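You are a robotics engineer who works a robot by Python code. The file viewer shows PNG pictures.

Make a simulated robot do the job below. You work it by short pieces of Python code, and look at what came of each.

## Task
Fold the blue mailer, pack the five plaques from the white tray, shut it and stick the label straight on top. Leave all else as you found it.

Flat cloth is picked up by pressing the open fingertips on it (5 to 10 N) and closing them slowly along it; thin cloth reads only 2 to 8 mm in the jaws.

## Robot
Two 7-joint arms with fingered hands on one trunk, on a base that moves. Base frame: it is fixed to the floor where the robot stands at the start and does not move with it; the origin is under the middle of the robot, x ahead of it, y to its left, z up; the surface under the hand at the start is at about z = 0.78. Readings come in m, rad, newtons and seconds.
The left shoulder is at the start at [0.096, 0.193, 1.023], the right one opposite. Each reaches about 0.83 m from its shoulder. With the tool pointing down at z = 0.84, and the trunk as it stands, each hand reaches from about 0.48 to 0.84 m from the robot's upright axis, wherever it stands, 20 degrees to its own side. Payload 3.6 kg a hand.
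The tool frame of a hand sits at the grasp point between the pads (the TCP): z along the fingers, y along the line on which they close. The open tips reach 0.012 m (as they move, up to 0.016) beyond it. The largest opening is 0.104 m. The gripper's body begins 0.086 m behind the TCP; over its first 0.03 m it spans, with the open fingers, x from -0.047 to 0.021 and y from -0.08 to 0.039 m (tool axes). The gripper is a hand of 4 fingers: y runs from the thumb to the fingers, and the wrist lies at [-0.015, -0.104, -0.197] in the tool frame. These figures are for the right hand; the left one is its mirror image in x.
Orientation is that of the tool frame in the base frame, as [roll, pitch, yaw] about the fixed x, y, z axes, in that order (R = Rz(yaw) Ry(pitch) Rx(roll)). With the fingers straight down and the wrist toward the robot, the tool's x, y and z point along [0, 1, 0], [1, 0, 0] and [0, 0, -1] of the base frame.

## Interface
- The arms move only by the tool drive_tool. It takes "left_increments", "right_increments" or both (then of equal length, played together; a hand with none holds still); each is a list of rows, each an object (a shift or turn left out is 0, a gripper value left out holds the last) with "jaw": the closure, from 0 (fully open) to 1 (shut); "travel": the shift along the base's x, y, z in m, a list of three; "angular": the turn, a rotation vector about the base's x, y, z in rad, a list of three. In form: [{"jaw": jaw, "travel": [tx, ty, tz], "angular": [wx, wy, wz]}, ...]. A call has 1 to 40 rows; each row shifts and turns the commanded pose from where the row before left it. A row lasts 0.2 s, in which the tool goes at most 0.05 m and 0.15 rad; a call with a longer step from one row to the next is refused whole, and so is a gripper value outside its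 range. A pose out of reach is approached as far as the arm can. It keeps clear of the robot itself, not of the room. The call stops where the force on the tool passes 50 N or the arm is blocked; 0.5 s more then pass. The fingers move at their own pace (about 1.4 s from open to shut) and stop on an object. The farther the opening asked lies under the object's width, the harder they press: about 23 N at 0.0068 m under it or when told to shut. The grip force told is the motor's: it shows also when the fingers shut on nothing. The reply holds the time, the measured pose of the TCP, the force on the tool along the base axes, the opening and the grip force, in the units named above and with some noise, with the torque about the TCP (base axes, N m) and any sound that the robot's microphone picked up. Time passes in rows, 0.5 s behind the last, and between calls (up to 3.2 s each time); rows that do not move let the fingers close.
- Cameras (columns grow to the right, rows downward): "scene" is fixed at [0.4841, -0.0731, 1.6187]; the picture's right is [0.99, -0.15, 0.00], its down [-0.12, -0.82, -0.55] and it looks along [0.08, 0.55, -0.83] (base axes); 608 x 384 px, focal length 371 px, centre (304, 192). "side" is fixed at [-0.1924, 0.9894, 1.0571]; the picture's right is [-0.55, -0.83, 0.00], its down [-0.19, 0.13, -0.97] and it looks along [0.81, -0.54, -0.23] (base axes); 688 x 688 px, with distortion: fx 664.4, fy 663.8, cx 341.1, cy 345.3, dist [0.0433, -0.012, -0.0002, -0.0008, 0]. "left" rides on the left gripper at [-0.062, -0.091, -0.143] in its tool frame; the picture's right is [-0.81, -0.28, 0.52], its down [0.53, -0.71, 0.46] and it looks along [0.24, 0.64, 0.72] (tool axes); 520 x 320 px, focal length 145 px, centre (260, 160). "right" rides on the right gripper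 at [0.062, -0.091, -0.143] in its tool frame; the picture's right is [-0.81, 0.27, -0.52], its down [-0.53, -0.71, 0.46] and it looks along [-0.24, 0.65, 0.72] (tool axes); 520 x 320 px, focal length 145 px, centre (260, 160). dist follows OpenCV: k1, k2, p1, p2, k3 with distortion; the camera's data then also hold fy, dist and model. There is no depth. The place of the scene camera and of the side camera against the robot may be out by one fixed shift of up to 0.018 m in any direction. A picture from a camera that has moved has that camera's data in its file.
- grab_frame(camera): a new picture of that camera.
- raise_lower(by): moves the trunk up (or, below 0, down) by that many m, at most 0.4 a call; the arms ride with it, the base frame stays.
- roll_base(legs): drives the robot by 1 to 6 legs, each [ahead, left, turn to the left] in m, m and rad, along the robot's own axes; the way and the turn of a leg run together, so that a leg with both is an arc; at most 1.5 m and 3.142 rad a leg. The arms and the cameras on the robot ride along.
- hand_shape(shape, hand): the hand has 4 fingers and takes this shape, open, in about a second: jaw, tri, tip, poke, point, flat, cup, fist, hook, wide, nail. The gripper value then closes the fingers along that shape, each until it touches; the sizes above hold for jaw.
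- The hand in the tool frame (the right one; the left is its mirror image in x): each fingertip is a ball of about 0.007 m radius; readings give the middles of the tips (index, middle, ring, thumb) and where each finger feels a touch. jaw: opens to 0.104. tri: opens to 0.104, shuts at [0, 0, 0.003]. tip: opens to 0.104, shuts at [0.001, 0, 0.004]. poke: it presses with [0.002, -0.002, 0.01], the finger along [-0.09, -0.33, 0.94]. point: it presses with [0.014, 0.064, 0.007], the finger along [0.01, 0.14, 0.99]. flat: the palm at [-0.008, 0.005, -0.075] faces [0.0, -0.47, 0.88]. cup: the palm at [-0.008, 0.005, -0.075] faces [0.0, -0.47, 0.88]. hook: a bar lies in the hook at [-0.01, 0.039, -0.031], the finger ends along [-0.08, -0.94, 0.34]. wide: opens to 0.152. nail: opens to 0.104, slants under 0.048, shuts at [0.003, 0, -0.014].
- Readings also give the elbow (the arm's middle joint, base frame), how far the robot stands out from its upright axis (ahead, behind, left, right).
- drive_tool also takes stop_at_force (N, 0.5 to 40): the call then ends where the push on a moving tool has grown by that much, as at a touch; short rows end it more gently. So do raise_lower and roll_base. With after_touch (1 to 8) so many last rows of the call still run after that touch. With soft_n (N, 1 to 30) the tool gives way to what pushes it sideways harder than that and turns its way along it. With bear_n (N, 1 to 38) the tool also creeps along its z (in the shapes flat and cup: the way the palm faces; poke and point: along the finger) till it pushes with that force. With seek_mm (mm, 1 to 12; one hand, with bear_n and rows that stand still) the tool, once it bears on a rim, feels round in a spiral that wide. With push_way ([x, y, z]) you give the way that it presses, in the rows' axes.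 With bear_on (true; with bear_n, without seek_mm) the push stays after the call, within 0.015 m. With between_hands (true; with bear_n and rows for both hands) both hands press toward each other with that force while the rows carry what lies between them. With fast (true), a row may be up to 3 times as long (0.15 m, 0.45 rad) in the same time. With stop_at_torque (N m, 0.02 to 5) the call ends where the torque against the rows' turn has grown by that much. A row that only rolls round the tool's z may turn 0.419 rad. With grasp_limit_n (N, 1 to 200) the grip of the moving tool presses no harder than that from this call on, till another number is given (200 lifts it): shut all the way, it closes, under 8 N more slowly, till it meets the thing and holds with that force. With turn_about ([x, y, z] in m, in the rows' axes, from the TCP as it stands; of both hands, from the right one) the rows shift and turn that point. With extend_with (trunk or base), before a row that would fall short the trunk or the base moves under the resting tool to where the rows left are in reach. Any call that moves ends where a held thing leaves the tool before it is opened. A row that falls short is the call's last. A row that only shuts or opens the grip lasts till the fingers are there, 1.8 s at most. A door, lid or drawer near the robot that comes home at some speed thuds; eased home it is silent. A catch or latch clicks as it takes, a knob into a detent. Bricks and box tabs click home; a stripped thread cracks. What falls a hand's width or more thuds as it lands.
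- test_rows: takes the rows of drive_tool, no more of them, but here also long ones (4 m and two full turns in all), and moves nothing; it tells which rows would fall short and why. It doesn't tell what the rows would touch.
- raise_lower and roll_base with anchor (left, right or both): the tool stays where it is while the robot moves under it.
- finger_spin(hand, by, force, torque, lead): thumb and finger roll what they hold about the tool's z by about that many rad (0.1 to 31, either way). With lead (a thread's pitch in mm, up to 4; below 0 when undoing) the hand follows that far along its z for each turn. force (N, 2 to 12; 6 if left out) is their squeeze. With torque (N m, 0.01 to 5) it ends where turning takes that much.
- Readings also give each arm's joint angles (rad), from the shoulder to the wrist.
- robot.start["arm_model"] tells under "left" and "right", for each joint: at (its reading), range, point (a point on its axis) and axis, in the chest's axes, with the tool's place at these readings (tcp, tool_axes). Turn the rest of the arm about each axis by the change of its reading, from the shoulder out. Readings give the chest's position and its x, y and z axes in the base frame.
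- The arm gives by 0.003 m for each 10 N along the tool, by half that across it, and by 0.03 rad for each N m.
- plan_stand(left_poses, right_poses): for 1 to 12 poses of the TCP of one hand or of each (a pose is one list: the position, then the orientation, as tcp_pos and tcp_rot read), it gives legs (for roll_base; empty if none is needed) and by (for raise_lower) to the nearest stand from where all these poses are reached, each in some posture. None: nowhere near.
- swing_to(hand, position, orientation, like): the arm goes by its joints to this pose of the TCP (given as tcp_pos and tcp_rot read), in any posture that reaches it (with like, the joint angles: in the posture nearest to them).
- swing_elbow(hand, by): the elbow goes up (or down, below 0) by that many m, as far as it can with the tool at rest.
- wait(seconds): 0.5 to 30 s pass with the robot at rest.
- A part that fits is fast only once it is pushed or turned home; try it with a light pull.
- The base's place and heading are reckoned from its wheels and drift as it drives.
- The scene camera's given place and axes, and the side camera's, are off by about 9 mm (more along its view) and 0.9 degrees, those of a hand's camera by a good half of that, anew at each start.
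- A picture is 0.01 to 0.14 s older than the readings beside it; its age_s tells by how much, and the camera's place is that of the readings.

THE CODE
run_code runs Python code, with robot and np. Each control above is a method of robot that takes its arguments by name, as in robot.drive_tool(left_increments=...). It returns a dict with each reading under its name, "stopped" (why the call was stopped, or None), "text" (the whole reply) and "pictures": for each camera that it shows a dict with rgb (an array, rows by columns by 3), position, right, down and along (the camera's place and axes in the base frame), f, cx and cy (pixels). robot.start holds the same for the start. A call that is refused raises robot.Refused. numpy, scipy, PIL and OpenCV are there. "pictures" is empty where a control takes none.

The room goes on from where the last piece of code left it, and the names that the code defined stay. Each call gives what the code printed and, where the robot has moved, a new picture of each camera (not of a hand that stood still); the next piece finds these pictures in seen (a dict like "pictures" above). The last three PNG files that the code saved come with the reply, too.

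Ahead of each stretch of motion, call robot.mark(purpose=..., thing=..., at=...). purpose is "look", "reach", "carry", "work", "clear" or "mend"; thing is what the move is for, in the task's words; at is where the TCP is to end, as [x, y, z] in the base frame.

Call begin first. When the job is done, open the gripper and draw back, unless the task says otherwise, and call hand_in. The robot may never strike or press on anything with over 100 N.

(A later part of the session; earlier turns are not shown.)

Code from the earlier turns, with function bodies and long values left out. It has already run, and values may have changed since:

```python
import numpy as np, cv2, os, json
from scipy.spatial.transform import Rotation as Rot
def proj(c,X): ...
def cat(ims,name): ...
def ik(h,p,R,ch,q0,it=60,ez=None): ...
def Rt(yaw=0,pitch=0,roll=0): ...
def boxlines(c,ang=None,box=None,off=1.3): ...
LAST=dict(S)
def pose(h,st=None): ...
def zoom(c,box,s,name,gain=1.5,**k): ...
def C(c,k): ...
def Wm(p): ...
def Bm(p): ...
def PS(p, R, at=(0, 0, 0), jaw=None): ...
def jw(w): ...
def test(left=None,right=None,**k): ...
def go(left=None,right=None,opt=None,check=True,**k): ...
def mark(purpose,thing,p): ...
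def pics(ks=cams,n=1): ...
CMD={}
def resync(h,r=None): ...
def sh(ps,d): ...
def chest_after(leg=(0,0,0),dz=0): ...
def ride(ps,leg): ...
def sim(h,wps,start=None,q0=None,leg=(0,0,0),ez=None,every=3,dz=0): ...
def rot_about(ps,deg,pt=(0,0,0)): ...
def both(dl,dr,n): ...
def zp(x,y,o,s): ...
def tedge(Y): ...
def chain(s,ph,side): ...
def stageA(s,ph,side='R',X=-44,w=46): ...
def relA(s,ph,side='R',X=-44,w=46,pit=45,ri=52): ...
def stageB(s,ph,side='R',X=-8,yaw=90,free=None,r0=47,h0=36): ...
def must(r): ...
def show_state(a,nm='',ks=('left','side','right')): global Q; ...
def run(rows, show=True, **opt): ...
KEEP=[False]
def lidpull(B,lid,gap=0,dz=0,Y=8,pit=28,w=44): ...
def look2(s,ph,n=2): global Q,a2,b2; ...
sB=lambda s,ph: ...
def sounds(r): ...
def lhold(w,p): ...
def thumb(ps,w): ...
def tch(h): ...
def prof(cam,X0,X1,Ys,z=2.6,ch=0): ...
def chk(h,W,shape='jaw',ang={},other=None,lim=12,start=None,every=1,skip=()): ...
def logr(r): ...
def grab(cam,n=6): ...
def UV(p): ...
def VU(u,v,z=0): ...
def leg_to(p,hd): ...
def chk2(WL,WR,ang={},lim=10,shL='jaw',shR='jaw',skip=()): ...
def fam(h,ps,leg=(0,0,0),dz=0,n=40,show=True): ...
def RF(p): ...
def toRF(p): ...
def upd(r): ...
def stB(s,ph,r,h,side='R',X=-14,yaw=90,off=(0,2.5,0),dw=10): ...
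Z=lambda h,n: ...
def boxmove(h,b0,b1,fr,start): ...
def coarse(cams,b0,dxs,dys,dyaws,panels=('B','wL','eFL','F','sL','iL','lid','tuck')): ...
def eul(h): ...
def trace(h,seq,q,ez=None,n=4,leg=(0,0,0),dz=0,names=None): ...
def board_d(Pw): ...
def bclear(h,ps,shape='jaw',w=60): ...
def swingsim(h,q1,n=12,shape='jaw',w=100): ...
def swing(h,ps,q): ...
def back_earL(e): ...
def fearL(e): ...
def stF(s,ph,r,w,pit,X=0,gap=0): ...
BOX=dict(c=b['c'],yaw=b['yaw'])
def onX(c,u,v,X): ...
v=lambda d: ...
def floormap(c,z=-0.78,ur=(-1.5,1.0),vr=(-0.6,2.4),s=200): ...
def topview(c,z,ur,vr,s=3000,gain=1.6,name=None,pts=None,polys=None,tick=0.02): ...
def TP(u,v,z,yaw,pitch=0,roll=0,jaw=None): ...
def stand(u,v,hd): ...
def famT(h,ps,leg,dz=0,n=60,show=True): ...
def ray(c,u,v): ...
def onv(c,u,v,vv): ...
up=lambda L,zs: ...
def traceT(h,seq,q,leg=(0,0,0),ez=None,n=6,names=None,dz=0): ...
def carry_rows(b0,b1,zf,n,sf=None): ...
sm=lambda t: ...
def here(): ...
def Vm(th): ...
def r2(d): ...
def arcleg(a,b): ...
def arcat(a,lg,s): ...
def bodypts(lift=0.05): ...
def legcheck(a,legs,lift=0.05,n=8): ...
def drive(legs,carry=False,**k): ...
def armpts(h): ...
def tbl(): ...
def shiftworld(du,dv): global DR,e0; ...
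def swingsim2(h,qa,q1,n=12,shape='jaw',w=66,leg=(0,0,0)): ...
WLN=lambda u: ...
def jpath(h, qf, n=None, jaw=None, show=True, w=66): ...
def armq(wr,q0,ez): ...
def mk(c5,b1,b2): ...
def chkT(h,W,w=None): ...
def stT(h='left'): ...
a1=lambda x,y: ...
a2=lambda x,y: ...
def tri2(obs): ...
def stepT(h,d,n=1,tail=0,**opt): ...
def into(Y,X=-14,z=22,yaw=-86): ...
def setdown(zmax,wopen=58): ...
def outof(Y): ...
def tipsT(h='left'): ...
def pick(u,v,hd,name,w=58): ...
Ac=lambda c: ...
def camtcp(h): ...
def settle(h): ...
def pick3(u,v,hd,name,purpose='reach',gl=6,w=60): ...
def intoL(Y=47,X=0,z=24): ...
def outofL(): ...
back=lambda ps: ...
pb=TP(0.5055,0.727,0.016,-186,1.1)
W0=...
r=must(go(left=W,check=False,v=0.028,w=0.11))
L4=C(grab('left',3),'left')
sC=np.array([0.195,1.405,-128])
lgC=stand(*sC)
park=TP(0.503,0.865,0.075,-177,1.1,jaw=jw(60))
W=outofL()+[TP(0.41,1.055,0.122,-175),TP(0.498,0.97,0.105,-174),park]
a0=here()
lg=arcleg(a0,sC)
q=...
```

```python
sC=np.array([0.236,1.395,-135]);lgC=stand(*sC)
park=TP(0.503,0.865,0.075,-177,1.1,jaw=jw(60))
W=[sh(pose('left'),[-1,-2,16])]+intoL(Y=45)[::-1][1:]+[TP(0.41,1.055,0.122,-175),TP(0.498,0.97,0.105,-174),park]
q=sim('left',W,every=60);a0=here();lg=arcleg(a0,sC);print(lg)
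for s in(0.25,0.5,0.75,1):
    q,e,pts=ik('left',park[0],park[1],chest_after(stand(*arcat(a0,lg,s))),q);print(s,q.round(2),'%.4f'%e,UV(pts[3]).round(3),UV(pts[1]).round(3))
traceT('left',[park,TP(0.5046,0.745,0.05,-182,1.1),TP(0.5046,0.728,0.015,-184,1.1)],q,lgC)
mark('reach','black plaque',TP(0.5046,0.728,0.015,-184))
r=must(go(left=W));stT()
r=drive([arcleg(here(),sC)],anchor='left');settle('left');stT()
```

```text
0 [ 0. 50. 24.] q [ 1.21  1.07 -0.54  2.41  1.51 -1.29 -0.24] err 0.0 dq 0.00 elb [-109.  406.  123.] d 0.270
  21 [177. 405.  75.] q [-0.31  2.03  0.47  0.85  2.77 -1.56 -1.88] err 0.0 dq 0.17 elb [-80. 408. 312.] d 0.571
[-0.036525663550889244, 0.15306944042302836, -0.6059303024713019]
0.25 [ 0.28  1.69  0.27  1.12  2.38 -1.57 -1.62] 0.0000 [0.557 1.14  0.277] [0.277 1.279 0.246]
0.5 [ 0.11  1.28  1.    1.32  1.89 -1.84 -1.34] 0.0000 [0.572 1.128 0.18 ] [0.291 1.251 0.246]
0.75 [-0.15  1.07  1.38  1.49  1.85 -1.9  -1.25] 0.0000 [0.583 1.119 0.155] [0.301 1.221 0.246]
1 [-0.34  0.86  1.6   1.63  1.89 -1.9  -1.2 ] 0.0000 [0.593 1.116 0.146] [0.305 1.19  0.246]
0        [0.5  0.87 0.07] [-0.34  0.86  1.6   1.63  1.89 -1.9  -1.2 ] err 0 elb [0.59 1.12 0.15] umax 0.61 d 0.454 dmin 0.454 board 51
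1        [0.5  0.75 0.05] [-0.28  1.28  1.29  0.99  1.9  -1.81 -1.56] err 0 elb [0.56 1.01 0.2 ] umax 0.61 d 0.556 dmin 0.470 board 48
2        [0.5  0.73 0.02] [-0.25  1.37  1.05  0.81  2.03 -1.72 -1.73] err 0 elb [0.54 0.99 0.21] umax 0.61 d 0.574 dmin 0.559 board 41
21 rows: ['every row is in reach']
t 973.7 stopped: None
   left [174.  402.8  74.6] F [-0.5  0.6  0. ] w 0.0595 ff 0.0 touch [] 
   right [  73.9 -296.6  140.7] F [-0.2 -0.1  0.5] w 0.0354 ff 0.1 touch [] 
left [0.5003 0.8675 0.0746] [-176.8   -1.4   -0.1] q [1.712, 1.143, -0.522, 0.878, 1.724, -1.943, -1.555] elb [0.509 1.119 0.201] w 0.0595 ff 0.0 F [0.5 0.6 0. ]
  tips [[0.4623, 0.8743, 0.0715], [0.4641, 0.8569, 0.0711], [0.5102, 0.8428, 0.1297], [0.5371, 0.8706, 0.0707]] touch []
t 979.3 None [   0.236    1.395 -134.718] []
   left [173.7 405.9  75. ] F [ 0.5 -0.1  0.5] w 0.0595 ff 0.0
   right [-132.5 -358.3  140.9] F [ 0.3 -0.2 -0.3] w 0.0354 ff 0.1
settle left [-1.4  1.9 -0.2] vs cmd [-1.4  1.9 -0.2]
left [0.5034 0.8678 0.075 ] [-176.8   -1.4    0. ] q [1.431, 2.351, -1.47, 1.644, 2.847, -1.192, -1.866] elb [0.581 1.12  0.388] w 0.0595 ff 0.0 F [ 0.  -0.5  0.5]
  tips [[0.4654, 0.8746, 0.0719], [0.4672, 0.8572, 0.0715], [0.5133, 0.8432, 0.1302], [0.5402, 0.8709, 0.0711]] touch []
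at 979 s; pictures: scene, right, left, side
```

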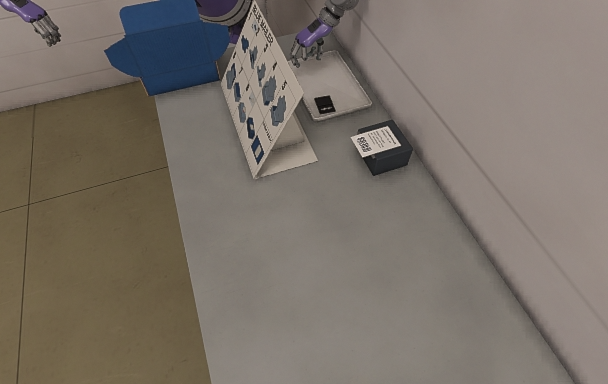

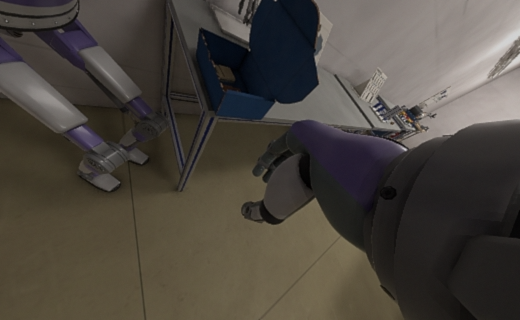

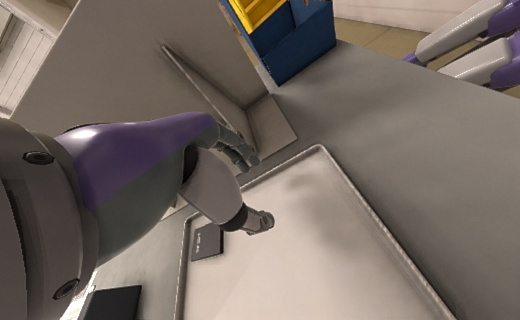

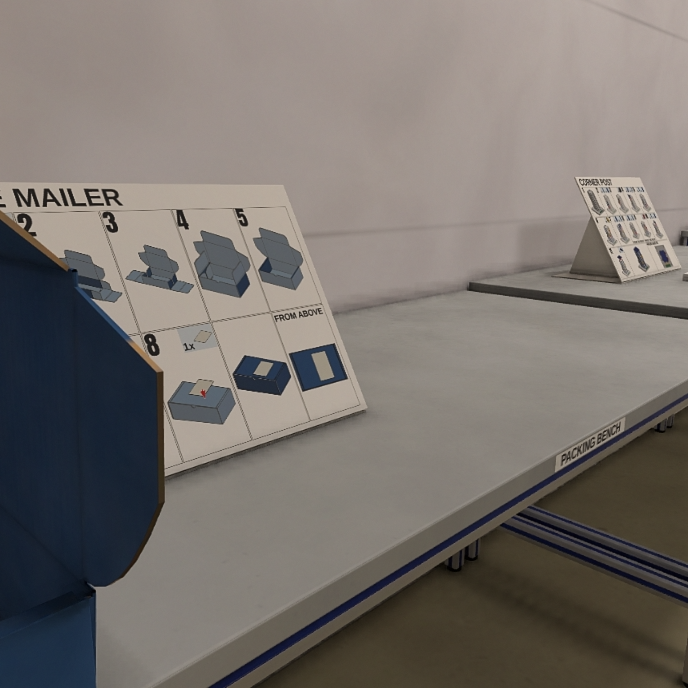

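```python
L14=C(grab('left',6),'left')
topview(L14,0.0125,(0.43,0.60),(0.64,0.98),s=3400,gain=1.3,name='/tmp/z2.png',polys=[[(0.5327,0.7497),(0.4815,0.755),(0.4775,0.7155),(0.5285,0.711)]])
W=[TP(0.505,0.77,0.06,-181,1.1),TP(0.505,0.734,0.034,-184,1.1)]
chkT('left',W);sim('left',W,every=2);print(test(left=W+[TP(0.5046,0.725,0.012,-185,1.1)]))
```

```text
board 49 forearm-board 117 hand umax 0.659 elbow umax 0.620 []
   0 [172. 405.  75.] q [ 1.45  2.36 -1.47  1.66  2.83 -1.19 -1.85] err 0.0 dq 0.02 elb [-82. 484. 387.] d 0.448
   2 [230. 407.  70.] q [ 1.39  2.17 -1.37  1.4   2.81 -1.29 -1.85] err 0.0 dq 0.15 elb [-27. 477. 361.] d 0.496
   4 [289. 408.  51.] q [ 1.32  1.92 -1.23  1.05  2.74 -1.44 -1.87] err 0.0 dq 0.18 elb [ 33. 457. 315.] d 0.549
   5 [308. 407.  34.] q [ 1.29  1.8  -1.17  0.89  2.69 -1.51 -1.9 ] err 0.0 dq 0.16 elb [ 55. 445. 289.] d 0.567
6 rows: ['every row is in reach']
True
at 979 s; pictures: scene, side, z2.png
```

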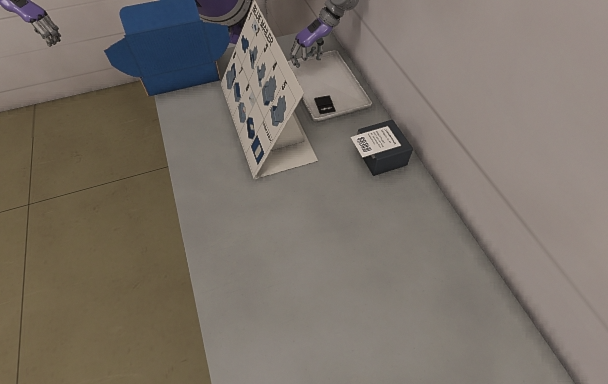

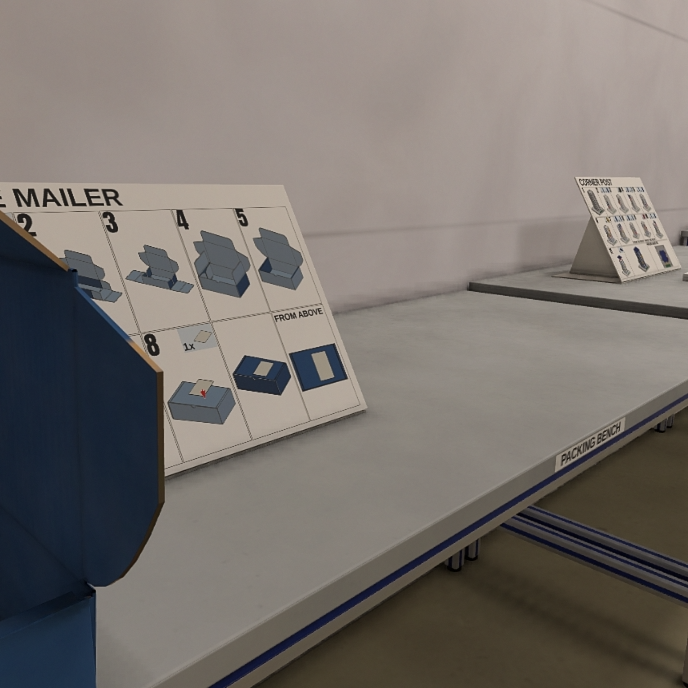

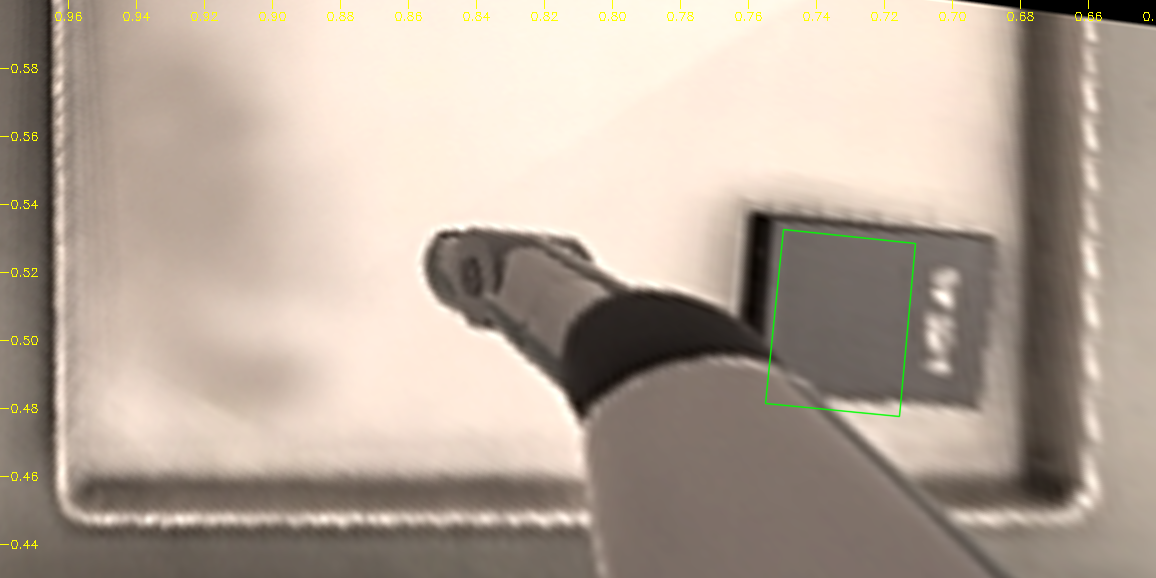

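```python
W=[TP(0.508,0.775,0.06,-181,1.1),TP(0.508,0.732,0.033,-185,1.1)]
mark('reach','black plaque',TP(0.508,0.731,0.015,-185))
r=must(go(left=W,v=0.022));settle('left');stT()
L15=C(grab('left',4),'left')
topview(L15,0.0125,(0.43,0.58),(0.65,0.82),s=4500,gain=1.3,name='/tmp/z2.png',pts=tipsT()+[UV(CMD['left'][0])]);
```

```text
9 rows: ['every row is in reach']
  !! left off its command by [ 4.4 -0.1  0.7]
t 981.5 stopped: None
   left [313.9 410.4  33.7] F [ 0.1 -0.3 -0.2] w 0.0595 ff 0.1 touch [] 
   right [-132.1 -358.3  140.8] F [ 0.3 -0.3  0.4] w 0.0354 ff 0.1 touch [] 
settle left [0.8 3.9 0.2] vs cmd [ 1.6 -0.5  0.8]
left [0.5079 0.7276 0.0337] [175.3  -1.2  -0.1] q [1.672, 1.728, -1.323, 0.791, 2.473, -1.613, -1.854] elb [0.54  0.983 0.262] w 0.0595 ff 0.1 F [-0.3 -0.2 -0.2]
  tips [[0.4712, 0.7395, 0.0305], [0.4706, 0.7221, 0.0301], [0.5141, 0.7017, 0.0889], [0.5448, 0.7255, 0.0299]] touch []
at 982 s; pictures: scene, left, side, z2.png
```

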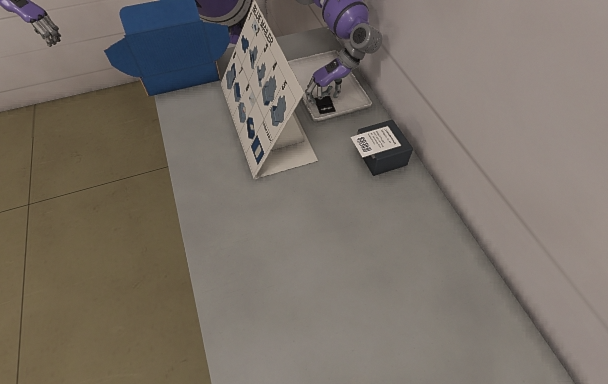

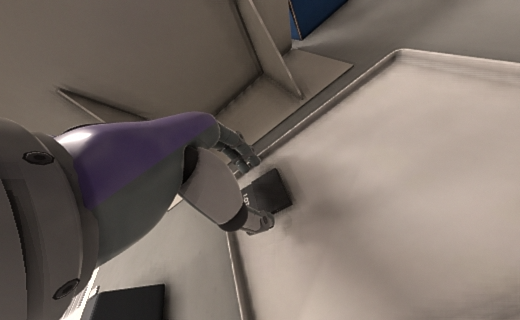

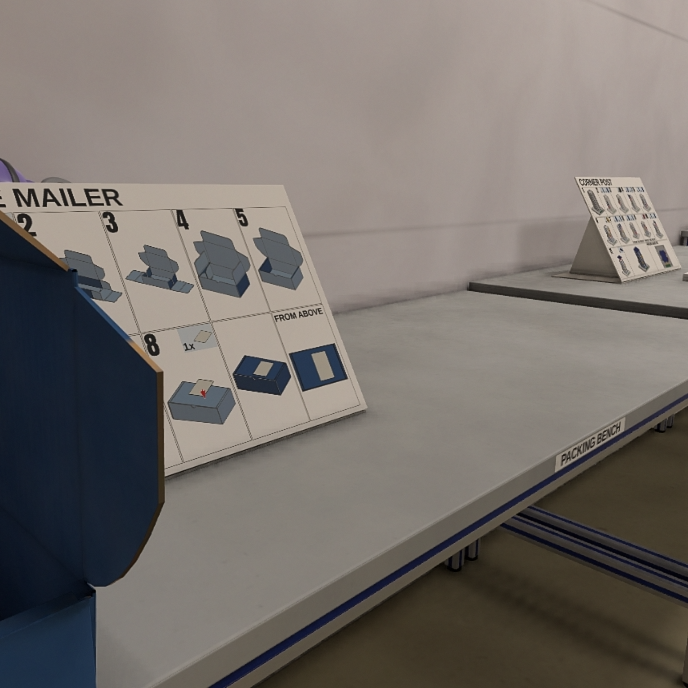

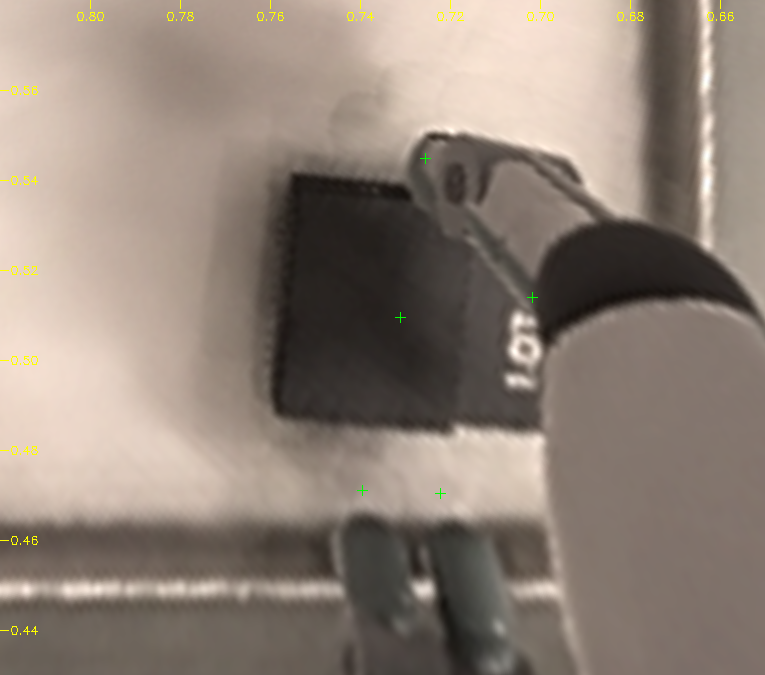

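```python
L16=pick3(0.5108,0.7325,-184.5,'black plaque',w=60)
```

```text
>> ["stopped in row 5 (left hand): the force on the tool changed by as much as was asked; the commanded pose now lies on the row's line, as far along as the tool got"]
stopped in row 5 (left hand): the force on the tool changed by as much as was asked; the commanded pose now lies on the row's line, as far along as the tool got
left [0.511  0.7305 0.0166] [175.3  -1.1   0. ] q [1.66, 1.724, -1.389, 0.798, 2.525, -1.569, -1.892] elb [0.54  0.983 0.261] w 0.0597 ff 0.0 F [-1.1 -0.6  0.7]
  tips [[0.4743, 0.7424, 0.0133], [0.4737, 0.725, 0.0129], [0.5171, 0.7048, 0.0718], [0.5479, 0.7285, 0.0129]] touch [None, None, None, [0.5539, 0.7312, 0.0043]]
left [0.5109 0.731  0.0163] [175.3  -0.7  -0.1] q [1.658, 1.733, -1.391, 0.817, 2.524, -1.555, -1.888] elb [0.541 0.983 0.262] w 0.0474 ff 5.8 F [ 0.25 -0.21  3.94]
  tips [[0.4837, 0.7428, 0.0136], [0.4814, 0.7244, 0.0128], [0.5159, 0.7058, 0.0738], [0.5457, 0.7275, 0.013]] touch [[0.4885, 0.7417, 0.0128], [0.4873, 0.7241, 0.012], None, [0.5457, 0.7308, 0.0088]]
None
left [0.5105 0.7317 0.0374] [175.3  -0.6  -0.1] q [1.665, 1.756, -1.309, 0.836, 2.466, -1.597, -1.836] elb [0.546 0.987 0.266] w 0.0466 ff 6.0 F [ 0.7  0.7 -0.6]
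  tips [[0.4832, 0.7435, 0.0347], [0.4817, 0.7245, 0.033], [0.5133, 0.7063, 0.1036], [0.5455, 0.7278, 0.0331]] touch [[0.4876, 0.743, 0.0341], [0.4867, 0.7253, 0.033], None, [0.5385, 0.7283, 0.0343]]
at 986 s; pictures: scene, left, side, z1.png
```

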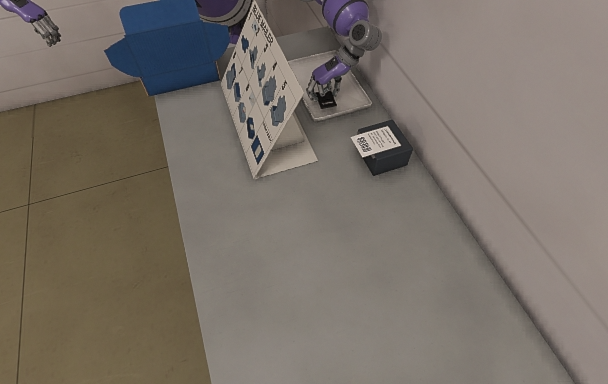

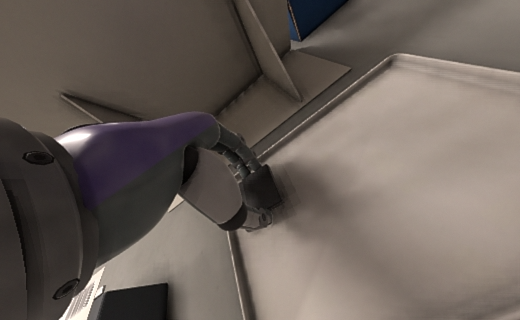

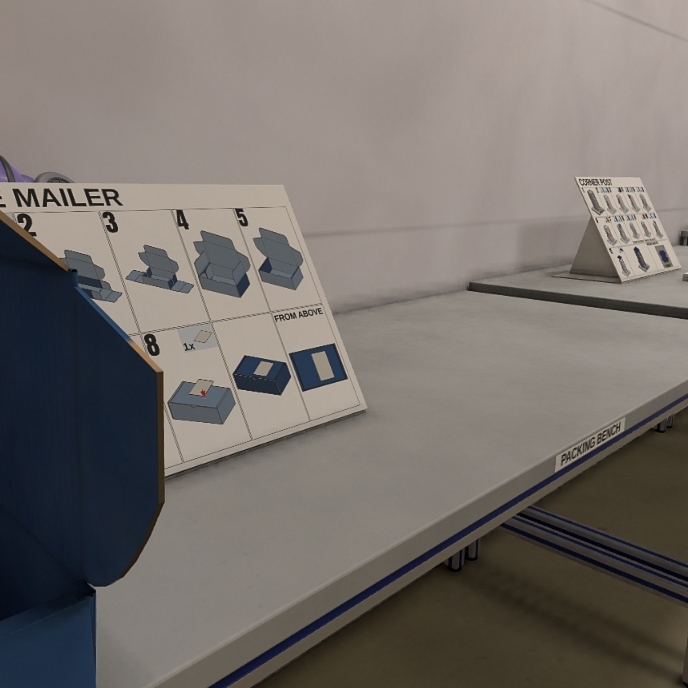

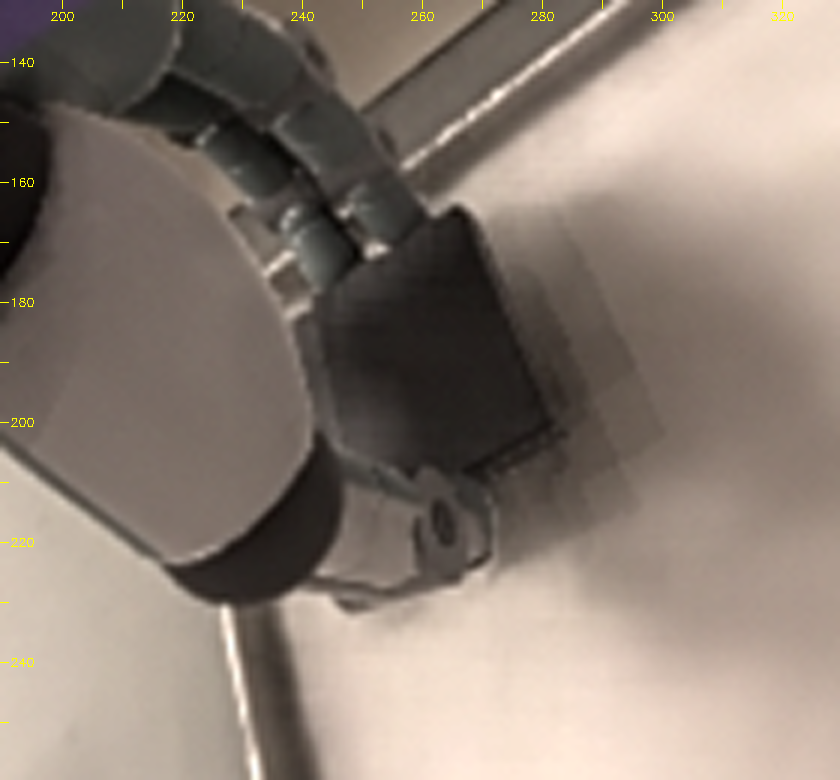

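```python
settle('left')
W=[TP(0.509,0.775,0.062,-182,1),TP(0.506,0.865,0.075,-177,1)];chkT('left',W,w=48)
mark('carry','black plaque',Wm([-20,-42,33]))
r=must(go(left=W,v=0.026));stT()
r=drive([arcleg(here(),np.array([0.088,1.434,-100]))],anchor='left');settle('left');stT()
P=pics(['left','right'],3)
zoom(P['left'],(200,0,400,200),4,'/tmp/z1.png',1.6,lines=boxlines(P['left'])+[proj(P['left'],L) for L in tbl()])
zoom(P['right'],(160,0,360,200),4,'/tmp/z2.png',2.2,lines=boxlines(P['right'])+[proj(P['right'],L) for L in tbl()])
```

```text
settle left [-0.7  1.3  2.3] vs cmd [-1.2  1.8  0.6]
board 58 forearm-board 115 hand umax 0.662 elbow umax 0.618 []
7 rows: ['every row is in reach']
  !! left off its command by [ 4.1  0.8 -3. ]
t 988.1 stopped: None
   left [180.6 409.3  72. ] F [-0.6  1.1 -0.2] w 0.0458 ff 5.6 touch [0, 1, 3] 
   right [-132.4 -358.2  141. ] F [-0.1 -0.9 -0.2] w 0.0354 ff 0.0 touch [] 
left [0.5068 0.8609 0.072 ] [-177.1   -1.2    0. ] q [1.801, 2.306, -1.471, 1.609, 2.524, -1.332, -1.618] elb [0.608 1.135 0.323] w 0.0458 ff 5.6 F [ 1.   0.8 -0.2]
  tips [[0.4782, 0.869, 0.0696], [0.4792, 0.8499, 0.0679], [0.5136, 0.8361, 0.1382], [0.542, 0.8617, 0.0674]] touch [[0.4833, 0.8689, 0.069], [0.484, 0.8505, 0.068], None, [0.5351, 0.8608, 0.0687]]
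t 993.5 None [   0.094    1.435 -101.486] []
   left [190.1 393.4  73.2] F [0.2 0.3 1.1] w 0.0464 ff 6.2
   right [  63.3 -302.6  140.7] F [-0.3  0.3  0.3] w 0.0354 ff 0.0
settle left [-0.2  2.3 -0.9] vs cmd [-0.2  2.3 -0.9]
left [0.4909 0.8514 0.0732] [-178.6   -1.3    0.2] q [1.927, 1.183, -0.93, 0.817, 1.911, -1.85, -1.614] elb [0.508 1.109 0.223] w 0.0464 ff 6.2 F [ 0.3 -0.1  1.1]
  tips [[0.4625, 0.8602, 0.0708], [0.4631, 0.8411, 0.0691], [0.4972, 0.8267, 0.1394], [0.5261, 0.8513, 0.0685]] touch [[0.4676, 0.8598, 0.0692], [0.4684, 0.8414, 0.0697], None, [0.5203, 0.8509, 0.0691]]
at 994 s; pictures: scene, right, left, side, z1.png, z2.png
```

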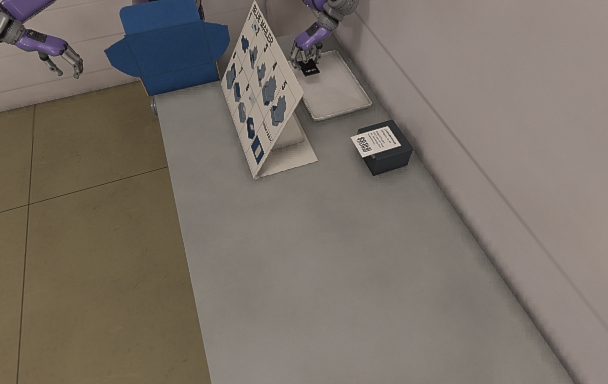

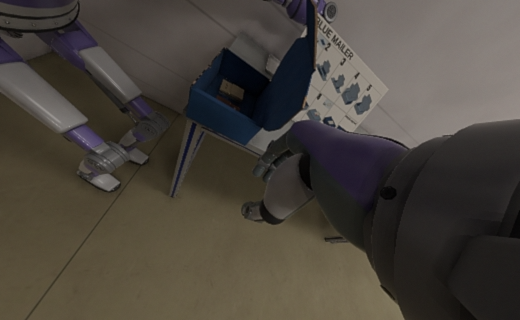

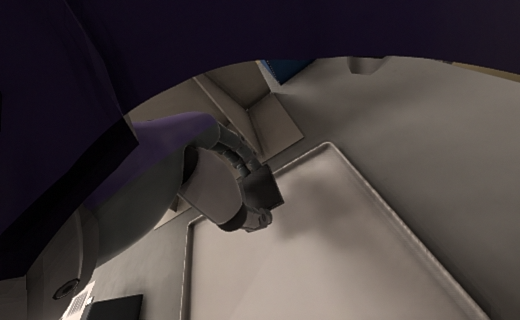

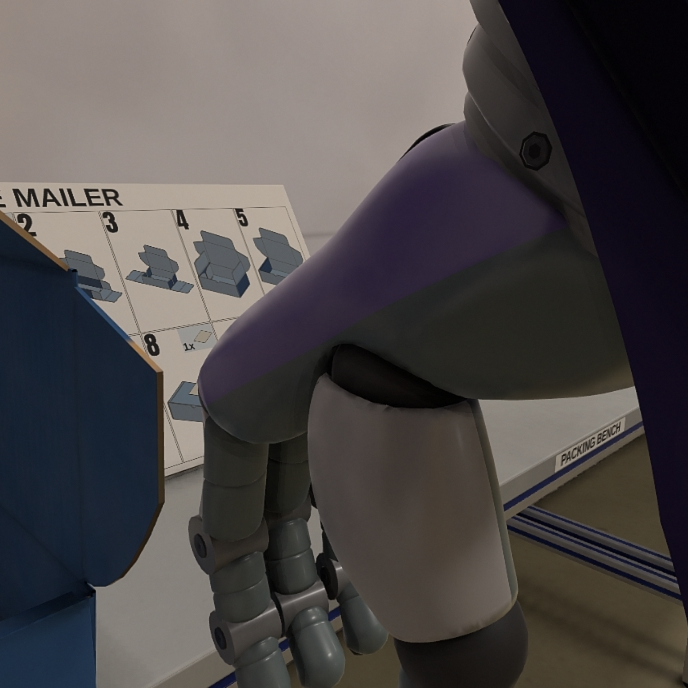

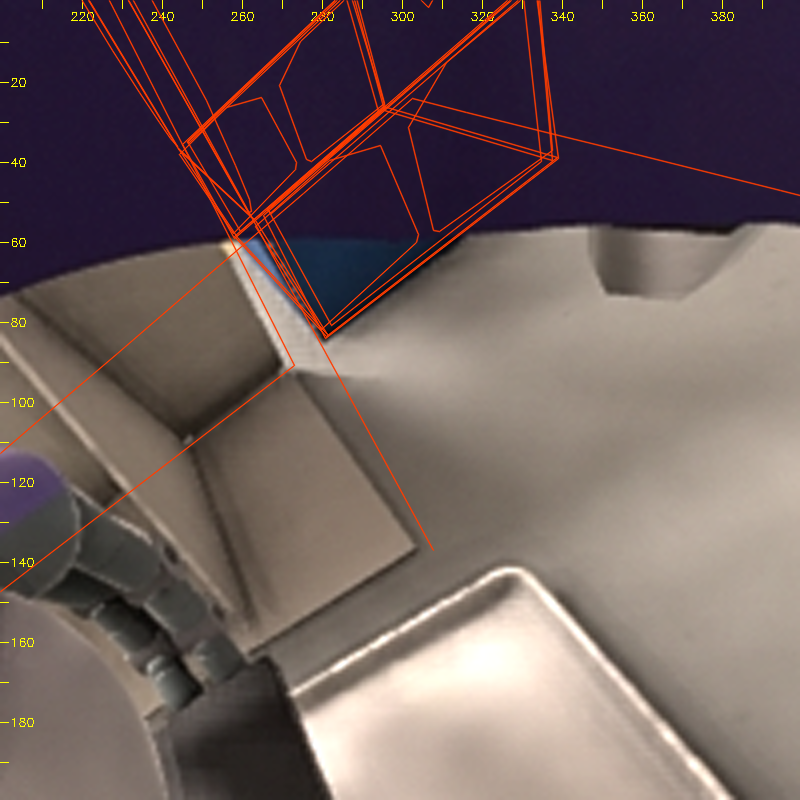

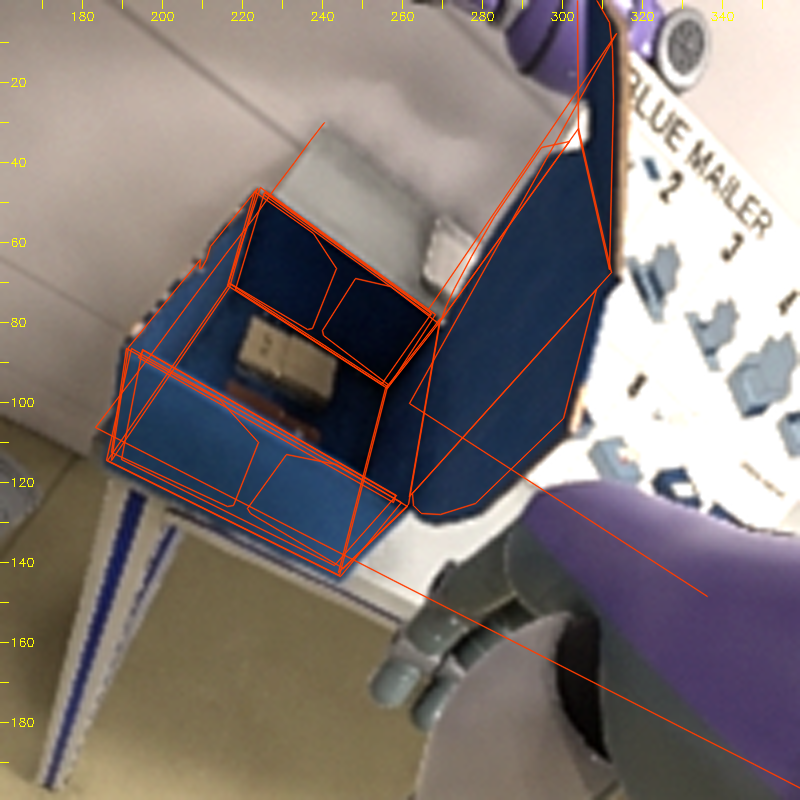

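```python
W=[TP(0.498,0.96,0.105,-174,1),TP(0.41,1.055,0.12,-175,1)]+into(-43,X=-19,z=44)
chkT('left',W,w=48);q=sim('left',W,every=5);assert test(left=W,v=0.028,w=0.10)
mark('carry','black plaque',sh(W[-1],[0,0,-11]))
r=must(go(left=W,check=False,v=0.028,w=0.10));stT();print(Bm(LAST['left_elbow']).round());settle('left')
setdown(27.5,60)
L4=C(grab('left',3),'left');zoom(L4,(190,100,380,320),4.5,'/tmp/z1.png',2.4)
settle('left')
```

```text
board 48 forearm-board 35 hand umax 0.654 elbow umax 0.575 []
   0 [188. 394.  72.] q [ 1.91  1.2  -0.93  0.84  1.92 -1.84 -1.61] err 0.0 dq 0.02 elb [-72. 413. 221.] d 0.572
   5 [ 77. 400. 106.] q [ 1.68  1.7  -0.94  1.45  2.29 -1.61 -1.44] err 0.0 dq 0.10 elb [-205.  471.  269.] d 0.488
  10 [-16. 285. 121.] q [ 1.71  2.   -0.99  2.11  2.42 -1.31 -1.22] err 0.0 dq 0.09 elb [-288.  469.  311.] d 0.348
  15 [-21. 120. 132.] q [ 1.64  1.53 -0.63  2.42  2.08 -1.22 -0.39] err 0.0 dq 0.22 elb [-162.  461.  249.] d 0.267
  18 [-28.  28. 130.] q [ 1.8   1.07 -0.73  2.48  1.74 -1.38  0.16] err 3.2 dq 0.15 elb [-49. 390. 198.] d 0.250
  19 [-31.  -3. 126.] q [ 1.85  0.94 -0.81  2.48  1.63 -1.4   0.28] err 2.6 dq 0.13 elb [-22. 360. 192.] d 0.250
  20 [-34. -31. 115.] q [ 1.86  0.83 -0.88  2.48  1.52 -1.41  0.37] err 0.4 dq 0.12 elb [ -3. 332. 184.] d 0.250
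  24 [-19. -43.  44.] q [ 1.69  0.84 -1.02  2.41  1.36 -1.28  0.15] err 0.0 dq 0.13 elb [-17. 336. 147.] d 0.269
29 rows: ['every row is in reach']
t 999.8 stopped: None
   left [-16.9 -44.2  43.5] F [-0.4  0.5  0.3] w 0.0464 ff 5.9 touch [0, 1, 3] 
   right [  63.2 -302.9  140.7] F [-0.2 -0.7  0.5] w 0.0354 ff 0.1 touch [] 
left [0.0533 1.0584 0.0435] [-175.9    0.     0.2] q [1.735, 0.853, -1.045, 2.409, 1.368, -1.26, 0.155] elb [0.431 1.057 0.152] w 0.0464 ff 5.9 F [0.4 0.5 0.3]
  tips [[0.0246, 1.0658, 0.0404], [0.026, 1.0468, 0.0388], [0.0592, 1.0339, 0.1099], [0.0868, 1.0594, 0.0405]] touch [[0.0297, 1.0649, 0.0399], [0.0311, 1.0475, 0.0398], None, [0.0822, 1.0596, 0.041]]
[-15. 334. 152.]
settle left [0.4 1.1 0.9] vs cmd [-0.4 -1.2  0.4]
  >> ["stopped in row 7 (left hand): the force on the tool changed by as much as was asked; the commanded pose now lies on the row's line, as far along as the tool got"]
down stopped in row 7 (left hand): the force on the tool changed by as much as was asked; the commanded pose now lies on the row's line, as far along as the tool got [-16.5 -42.4  31.5] [ 0.5 -0.2  2.1]
open 0.0598 []
settle left [-1.4  1.5  0.9] vs cmd [-1.4  1.5  0.9]
at 1003 s; pictures: scene, left, side, z1.png
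```

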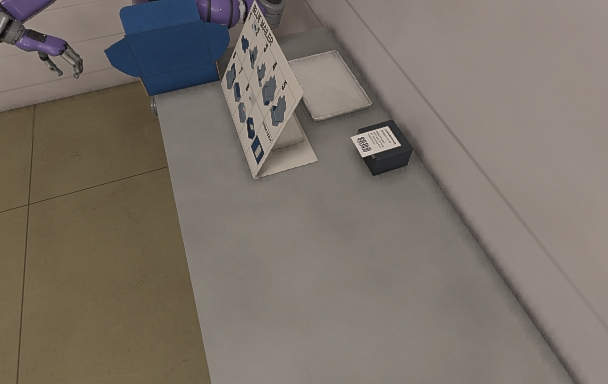

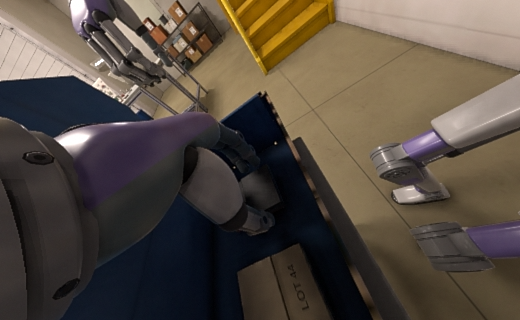

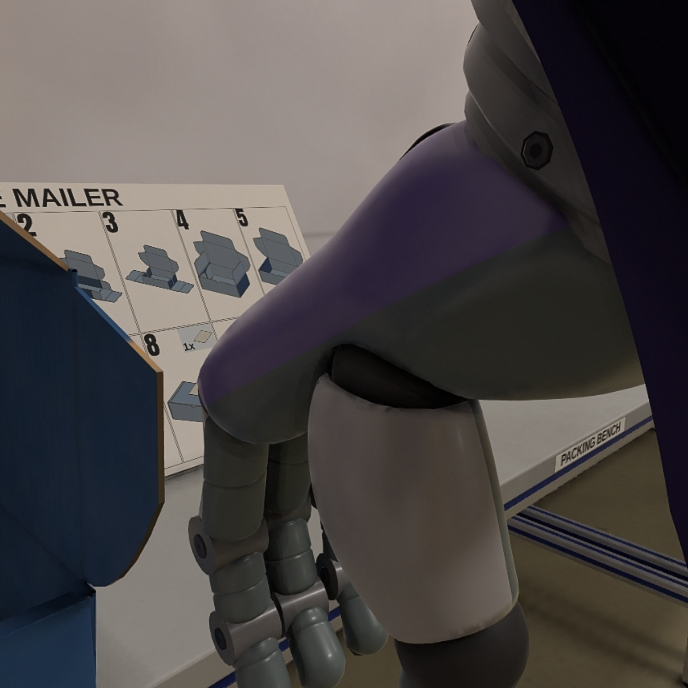

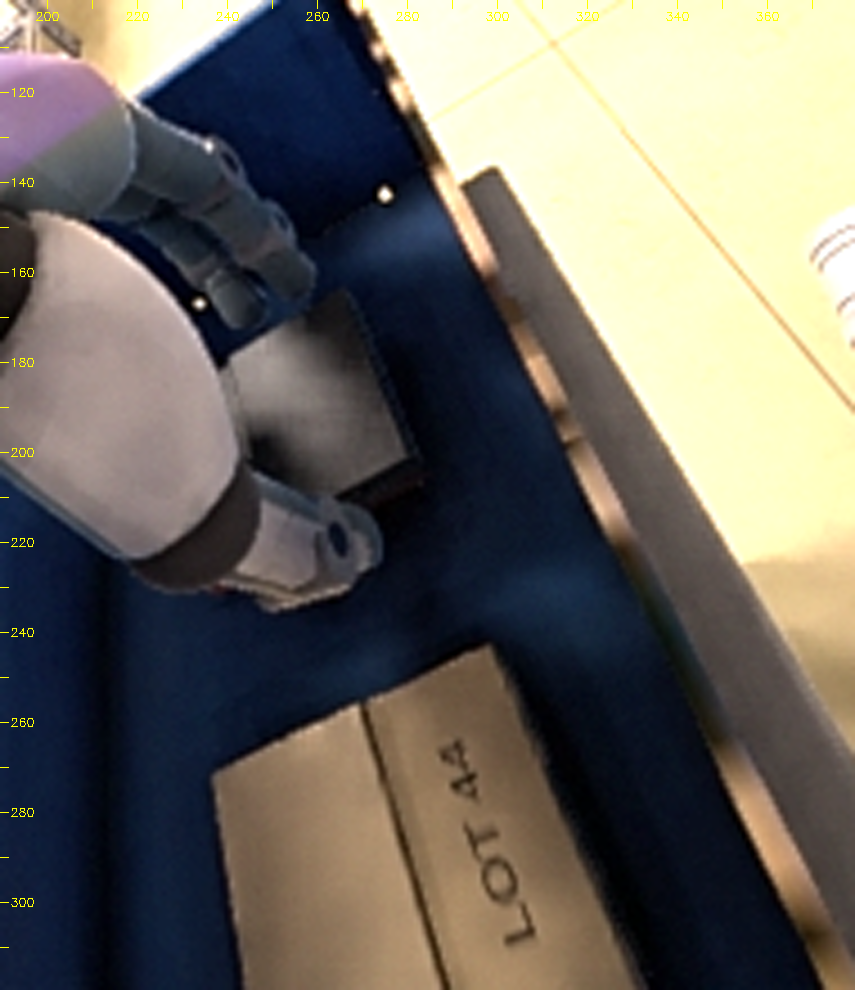

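```python
BOXE=dict(BOX)
HX,HZ=83.0,78.7
def LP(s,t,Y,phi):
    f=np.radians(phi);return np.array([HX-s*np.sin(f)-t*np.cos(f),Y,HZ+s*np.cos(f)-t*np.sin(f)])
RY=lambda d:Rot.from_euler('y',d,degrees=True).as_matrix()
sg=lambda h:1 if h=='left' else -1
def sq(h,phi,Y=112,s=100,t=40,pitch=66,roll=38,w=66):
    return PS(LP(s,t,sg(h)*Y,phi),RY(roll-phi)@Rt(-90*sg(h),pitch),(0,-(w/2+7),2.5),jaw=jw(w))
def wingp(h,a,r=52,z=142,pitch=45,w=30,yaw=90):
    a=np.radians(a);p=[84-r*np.sin(a)+8.3*np.cos(a),sg(h)*(109.5+r*np.cos(a)+8.3*np.sin(a)),z]
    return PS(p,Rt(-yaw*sg(h),pitch),(-6*sg(h),w/2+7,3.5),jaw=jw(w))
def tuckp(h,phi,al,d=50,Y=-70,pitch=66,w=8,roll=None):
    a=np.radians(al);p=LP(148+d*np.cos(a)+8.3*np.sin(a),d*np.sin(a)-8.3*np.cos(a),Y,phi)
    return PS(p,RY(90-phi-al if roll is None else roll)@Rt(-90*sg(h),pitch),(-6*sg(h),w/2+7,3.5),jaw=jw(w))
x,y,hd=LAST['robot x, y, heading'];BOX.update(c=RF([0.51,0,0]),yaw=hd)
for h in('left','right'):
    seq=[PS([-15,117*sg(h),43],Rt(-90*sg(h))),PS([-15,130*sg(h),120],Rt(-90*sg(h),10)),wingp(h,-8),wingp(h,50),wingp(h,102),sq(h,-2,Y=150),sq(h,-2),sq(h,25),sq(h,55)]
    if h=='right':seq+=[tuckp(h,50,60),tuckp(h,55,98),tuckp(h,68,98)]
    else:seq+=[PS([60,190,170],Rt(-90,20)),PS([100,0,40],Rt(-90,0))]
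    for q0 in ([1.9,0.7,-1.1,1.7,1.6,-1.3,-0.7],[1.9,0.7,-1.1,1.7,-1.5,1.3,2.4]):
        if h=='left' and q0[5]>0:continue
        print(h);trace(h,seq,q0,n=8)
BOX.update(BOXE)
```

```text
left
 0 [-15. 117.  43.] [ 1.81  0.88 -1.04  1.83  1.79 -1.34 -0.71] err 0 elb [-205.  413.  172.] d 0.413
 1 [-15. 130. 120.] [ 1.85  0.94 -0.91  1.78  2.01 -1.37 -0.76] err 0 elb [-216.  428.  189.] d 0.422
 2 [105. 178. 129.] [ 1.8   0.66 -0.73  0.84  2.37 -1.61 -1.4 ] err 0 elb [-166.  364.  161.] d 0.572
 3 [ 56. 167. 129.] [ 1.62  0.82 -0.68  1.25  2.44 -1.44 -1.3 ] err 0 elb [-212.  406.  137.] d 0.521
 4 [ 37. 125. 129.] [ 1.56  0.83 -0.69  1.44  2.42 -1.29 -1.23] err 0 elb [-220.  408.  128.] d 0.490
 5 [ 71. 136. 209.] [ 1.61  0.8  -0.69  1.28  2.7  -1.16 -0.66] err 0 elb [-209.  399.  132.] d 0.516
 6 [ 71.  98. 209.] [ 1.61  0.76 -0.72  1.35  2.67 -1.06 -0.65] err 0 elb [-202.  390.  126.] d 0.505
 7 [ 13.  98. 189.] [ 1.38  0.81 -0.54  1.59  2.67 -1.08 -1.09] err 0 elb [-242.  406.   95.] d 0.461
 8 [-33.  98. 139.] [ 1.13  0.8  -0.37  1.73  2.61 -1.2  -1.62] err 0 elb [-282.  405.   58.] d 0.435
 9 [ 60. 190. 170.] [ 1.93  0.81 -0.8   1.26  2.12 -1.61 -1.04] err 0 elb [-185.  401.  201.] d 0.520
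10 [100.  -0.  40.] [ 1.97  0.35 -1.13  1.16  1.69 -1.36 -0.85] err 0 elb [-116.  271.  183.] d 0.534
right
 0 [ -15. -117.   43.] [ 1.81  0.87 -1.05  1.83  1.78 -1.33 -0.7 ] err 0 elb [-202. -417.  171.] d 0.413
 1 [ -15. -130.  120.] [ 1.85  0.93 -0.91  1.79  2.   -1.37 -0.75] err 0 elb [-213. -431.  189.] d 0.421
 2 [ 105. -178.  129.] [ 1.79  0.65 -0.73  0.87  2.37 -1.59 -1.39] err 0 elb [-166. -370.  158.] d 0.569
 3 [  56. -167.  129.] [ 1.61  0.82 -0.68  1.26  2.43 -1.42 -1.29] err 0 elb [-211. -411.  136.] d 0.519
 4 [  37. -125.  129.] [ 1.56  0.83 -0.68  1.45  2.41 -1.27 -1.22] err 0 elb [-219. -413.  126.] d 0.488
 5 [  71. -136.  209.] [ 1.6   0.79 -0.69  1.29  2.69 -1.15 -0.66] err 0 elb [-208. -404.  130.] d 0.514
 6 [ 71. -98. 209.] [ 1.6   0.75 -0.72  1.36  2.66 -1.05 -0.64] err 0 elb [-201. -394.  124.] d 0.503
 7 [ 13. -98. 189.] [ 1.38  0.8  -0.54  1.6   2.66 -1.06 -1.08] err 0 elb [-240. -410.   93.] d 0.459
 8 [-33. -98. 139.] [ 1.13  0.78 -0.37  1.74  2.6  -1.19 -1.61] err 0 elb [-280. -409.   56.] d 0.433
 9 [-72. -78. 158.] [ 1.05  0.83 -0.33  1.95  2.59 -1.07 -1.6 ] err 0 elb [-299. -420.   56.] d 0.386
10 [-58. -78. 124.] [ 1.02  0.69 -0.24  1.87  2.4  -1.34 -2.26] err 0 elb [-293. -389.   28.] d 0.405
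11 [-65. -78.  91.] [ 0.94  0.66 -0.21  1.86  2.32 -1.41 -2.52] err 0 elb [-310. -381.   14.] d 0.406
right
 0 [ -15. -117.   43.] [ 1.82  0.87 -1.06  1.83 -1.36  1.33  2.45] err 0 elb [-202. -417.  173.] d 0.413
 1 [ -15. -130.  120.] [ 1.86  0.93 -0.92  1.79 -1.14  1.36  2.39] err 0 elb [-213. -432.  190.] d 0.421
 2 [ 105. -178.  129.] [ 1.79  0.66 -0.74  0.87 -0.76  1.58  1.75] err 0 elb [-166. -371.  159.] d 0.569
 3 [  56. -167.  129.] [ 1.62  0.82 -0.69  1.26 -0.7   1.42  1.85] err 0 elb [-212. -411.  137.] d 0.519
 4 [  37. -125.  129.] [ 1.57  0.83 -0.7   1.45 -0.72  1.27  1.92] err 0 elb [-219. -413.  128.] d 0.488
 5 [  71. -136.  209.] [ 1.61  0.79 -0.7   1.29 -0.44  1.14  2.48] err 0 elb [-208. -405.  131.] d 0.514
 6 [ 71. -98. 209.] [ 1.61  0.75 -0.73  1.36 -0.47  1.04  2.49] err 0 elb [-201. -395.  126.] d 0.503
 7 [ 13. -98. 189.] [ 1.38  0.81 -0.55  1.6  -0.48  1.06  2.05] err 0 elb [-240. -411.   94.] d 0.459
 8 [-33. -98. 139.] [ 1.14  0.79 -0.38  1.74 -0.54  1.19  1.52] err 0 elb [-280. -410.   58.] d 0.432
 9 [-72. -78. 158.] [ 1.06  0.84 -0.34  1.95 -0.54  1.06  1.53] err 0 elb [-299. -421.   58.] d 0.386
10 [-58. -78. 124.] [ 1.03  0.7  -0.25  1.87 -0.74  1.33  0.88] err 0 elb [-293. -391.   29.] d 0.405
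11 [-65. -78.  91.] [ 0.95  0.67 -0.22  1.86 -0.82  1.4   0.61] err 0 elb [-310. -384.   15.] d 0.406
at 1003 s; pictures: none, as the robot has not moved
```

```python
resync('right');KEEP[0]=False
gL=PS([-10,117.5,43],Rt(-90),jaw=jw(34));gR=PS([-10,-117.5,43],Rt(90),jaw=jw(36))
WL=[sh(pose('left'),[-2,0,16]),PS([-31,-42,66],Rt(-81)),PS([-34,-38,106],Rt(-80),jaw=jw(56)),PS([-29,20,128],Rt(-81),jaw=jw(48)),PS([-20,100,122],Rt(-86),jaw=jw(36)),PS([-13,117.5,97],Rt(-89),jaw=jw(34))]
WR=[PS([10,-285,140],Rt(84)),PS([-25,-215,134],Rt(86)),PS([-20,-135,120],Rt(89)),PS([-13,-117.5,97],Rt(90))]
chk2(WL,WR,lim=16)
mark('reach','side walls of the blue mailer',gL)
r=must(go(WL,WR));settle('left');settle('right');tch('left');tch('right')
P=pics(n=3)
tp_=lambda h:np.array([CMD[h][0]+CMD[h][1]@np.array(t) for t in LAST[h+'_fingertips']])
cat([zoom(P['left'],(170,90,370,290),4,None,2.0,lines=boxlines(P['left'])),zoom(P['right'],(150,90,350,290),4,None,2.6,lines=boxlines(P['right']))],'/tmp/z1.png')
```

```text
0 L [-18. -43.  32.] ['f-iR 16'] R [  63. -303.  141.] []
1 L [-20. -42.  52.] ['wrist-tuck 12'] R [  41. -297.  141.] []
9 L [-13. 117.  97.] ['f-tL 16', 'f-iL 16'] R [ -13. -118.   97.] []
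9 rows: ['every row is in reach']
t 1005.6 stopped: None
   left [-12.9 117.4  98.5] F [0.  0.  0.4] w 0.0344 ff 0.0 touch [] 
   right [ -13.1 -117.2   97.5] F [ 0.7  0.6 -1.1] w 0.0354 ff 0.0 touch [] 
settle left [-0.   1.3  0.5] vs cmd [-0.1  1.2  2. ]
settle right [-1.  -0.4 -0.4] vs cmd [-0.7 -0.2  0.1]
left tips [array([-21. ,  92.7,  94.4]), array([-3.2, 94.5, 94.1]), array([ 12.3, 124.8, 154.1]), array([-13.4, 140.8,  95.3])] touch []
right tips [array([-19.7, -92.1,  93.3]), array([ -1.7, -91.3,  94.1]), array([ 12.7, -91. ,  98.1]), array([ -12.6, -142.4,   94.6])] touch []
at 1006 s; pictures: scene, right, left, side, z1.png
```

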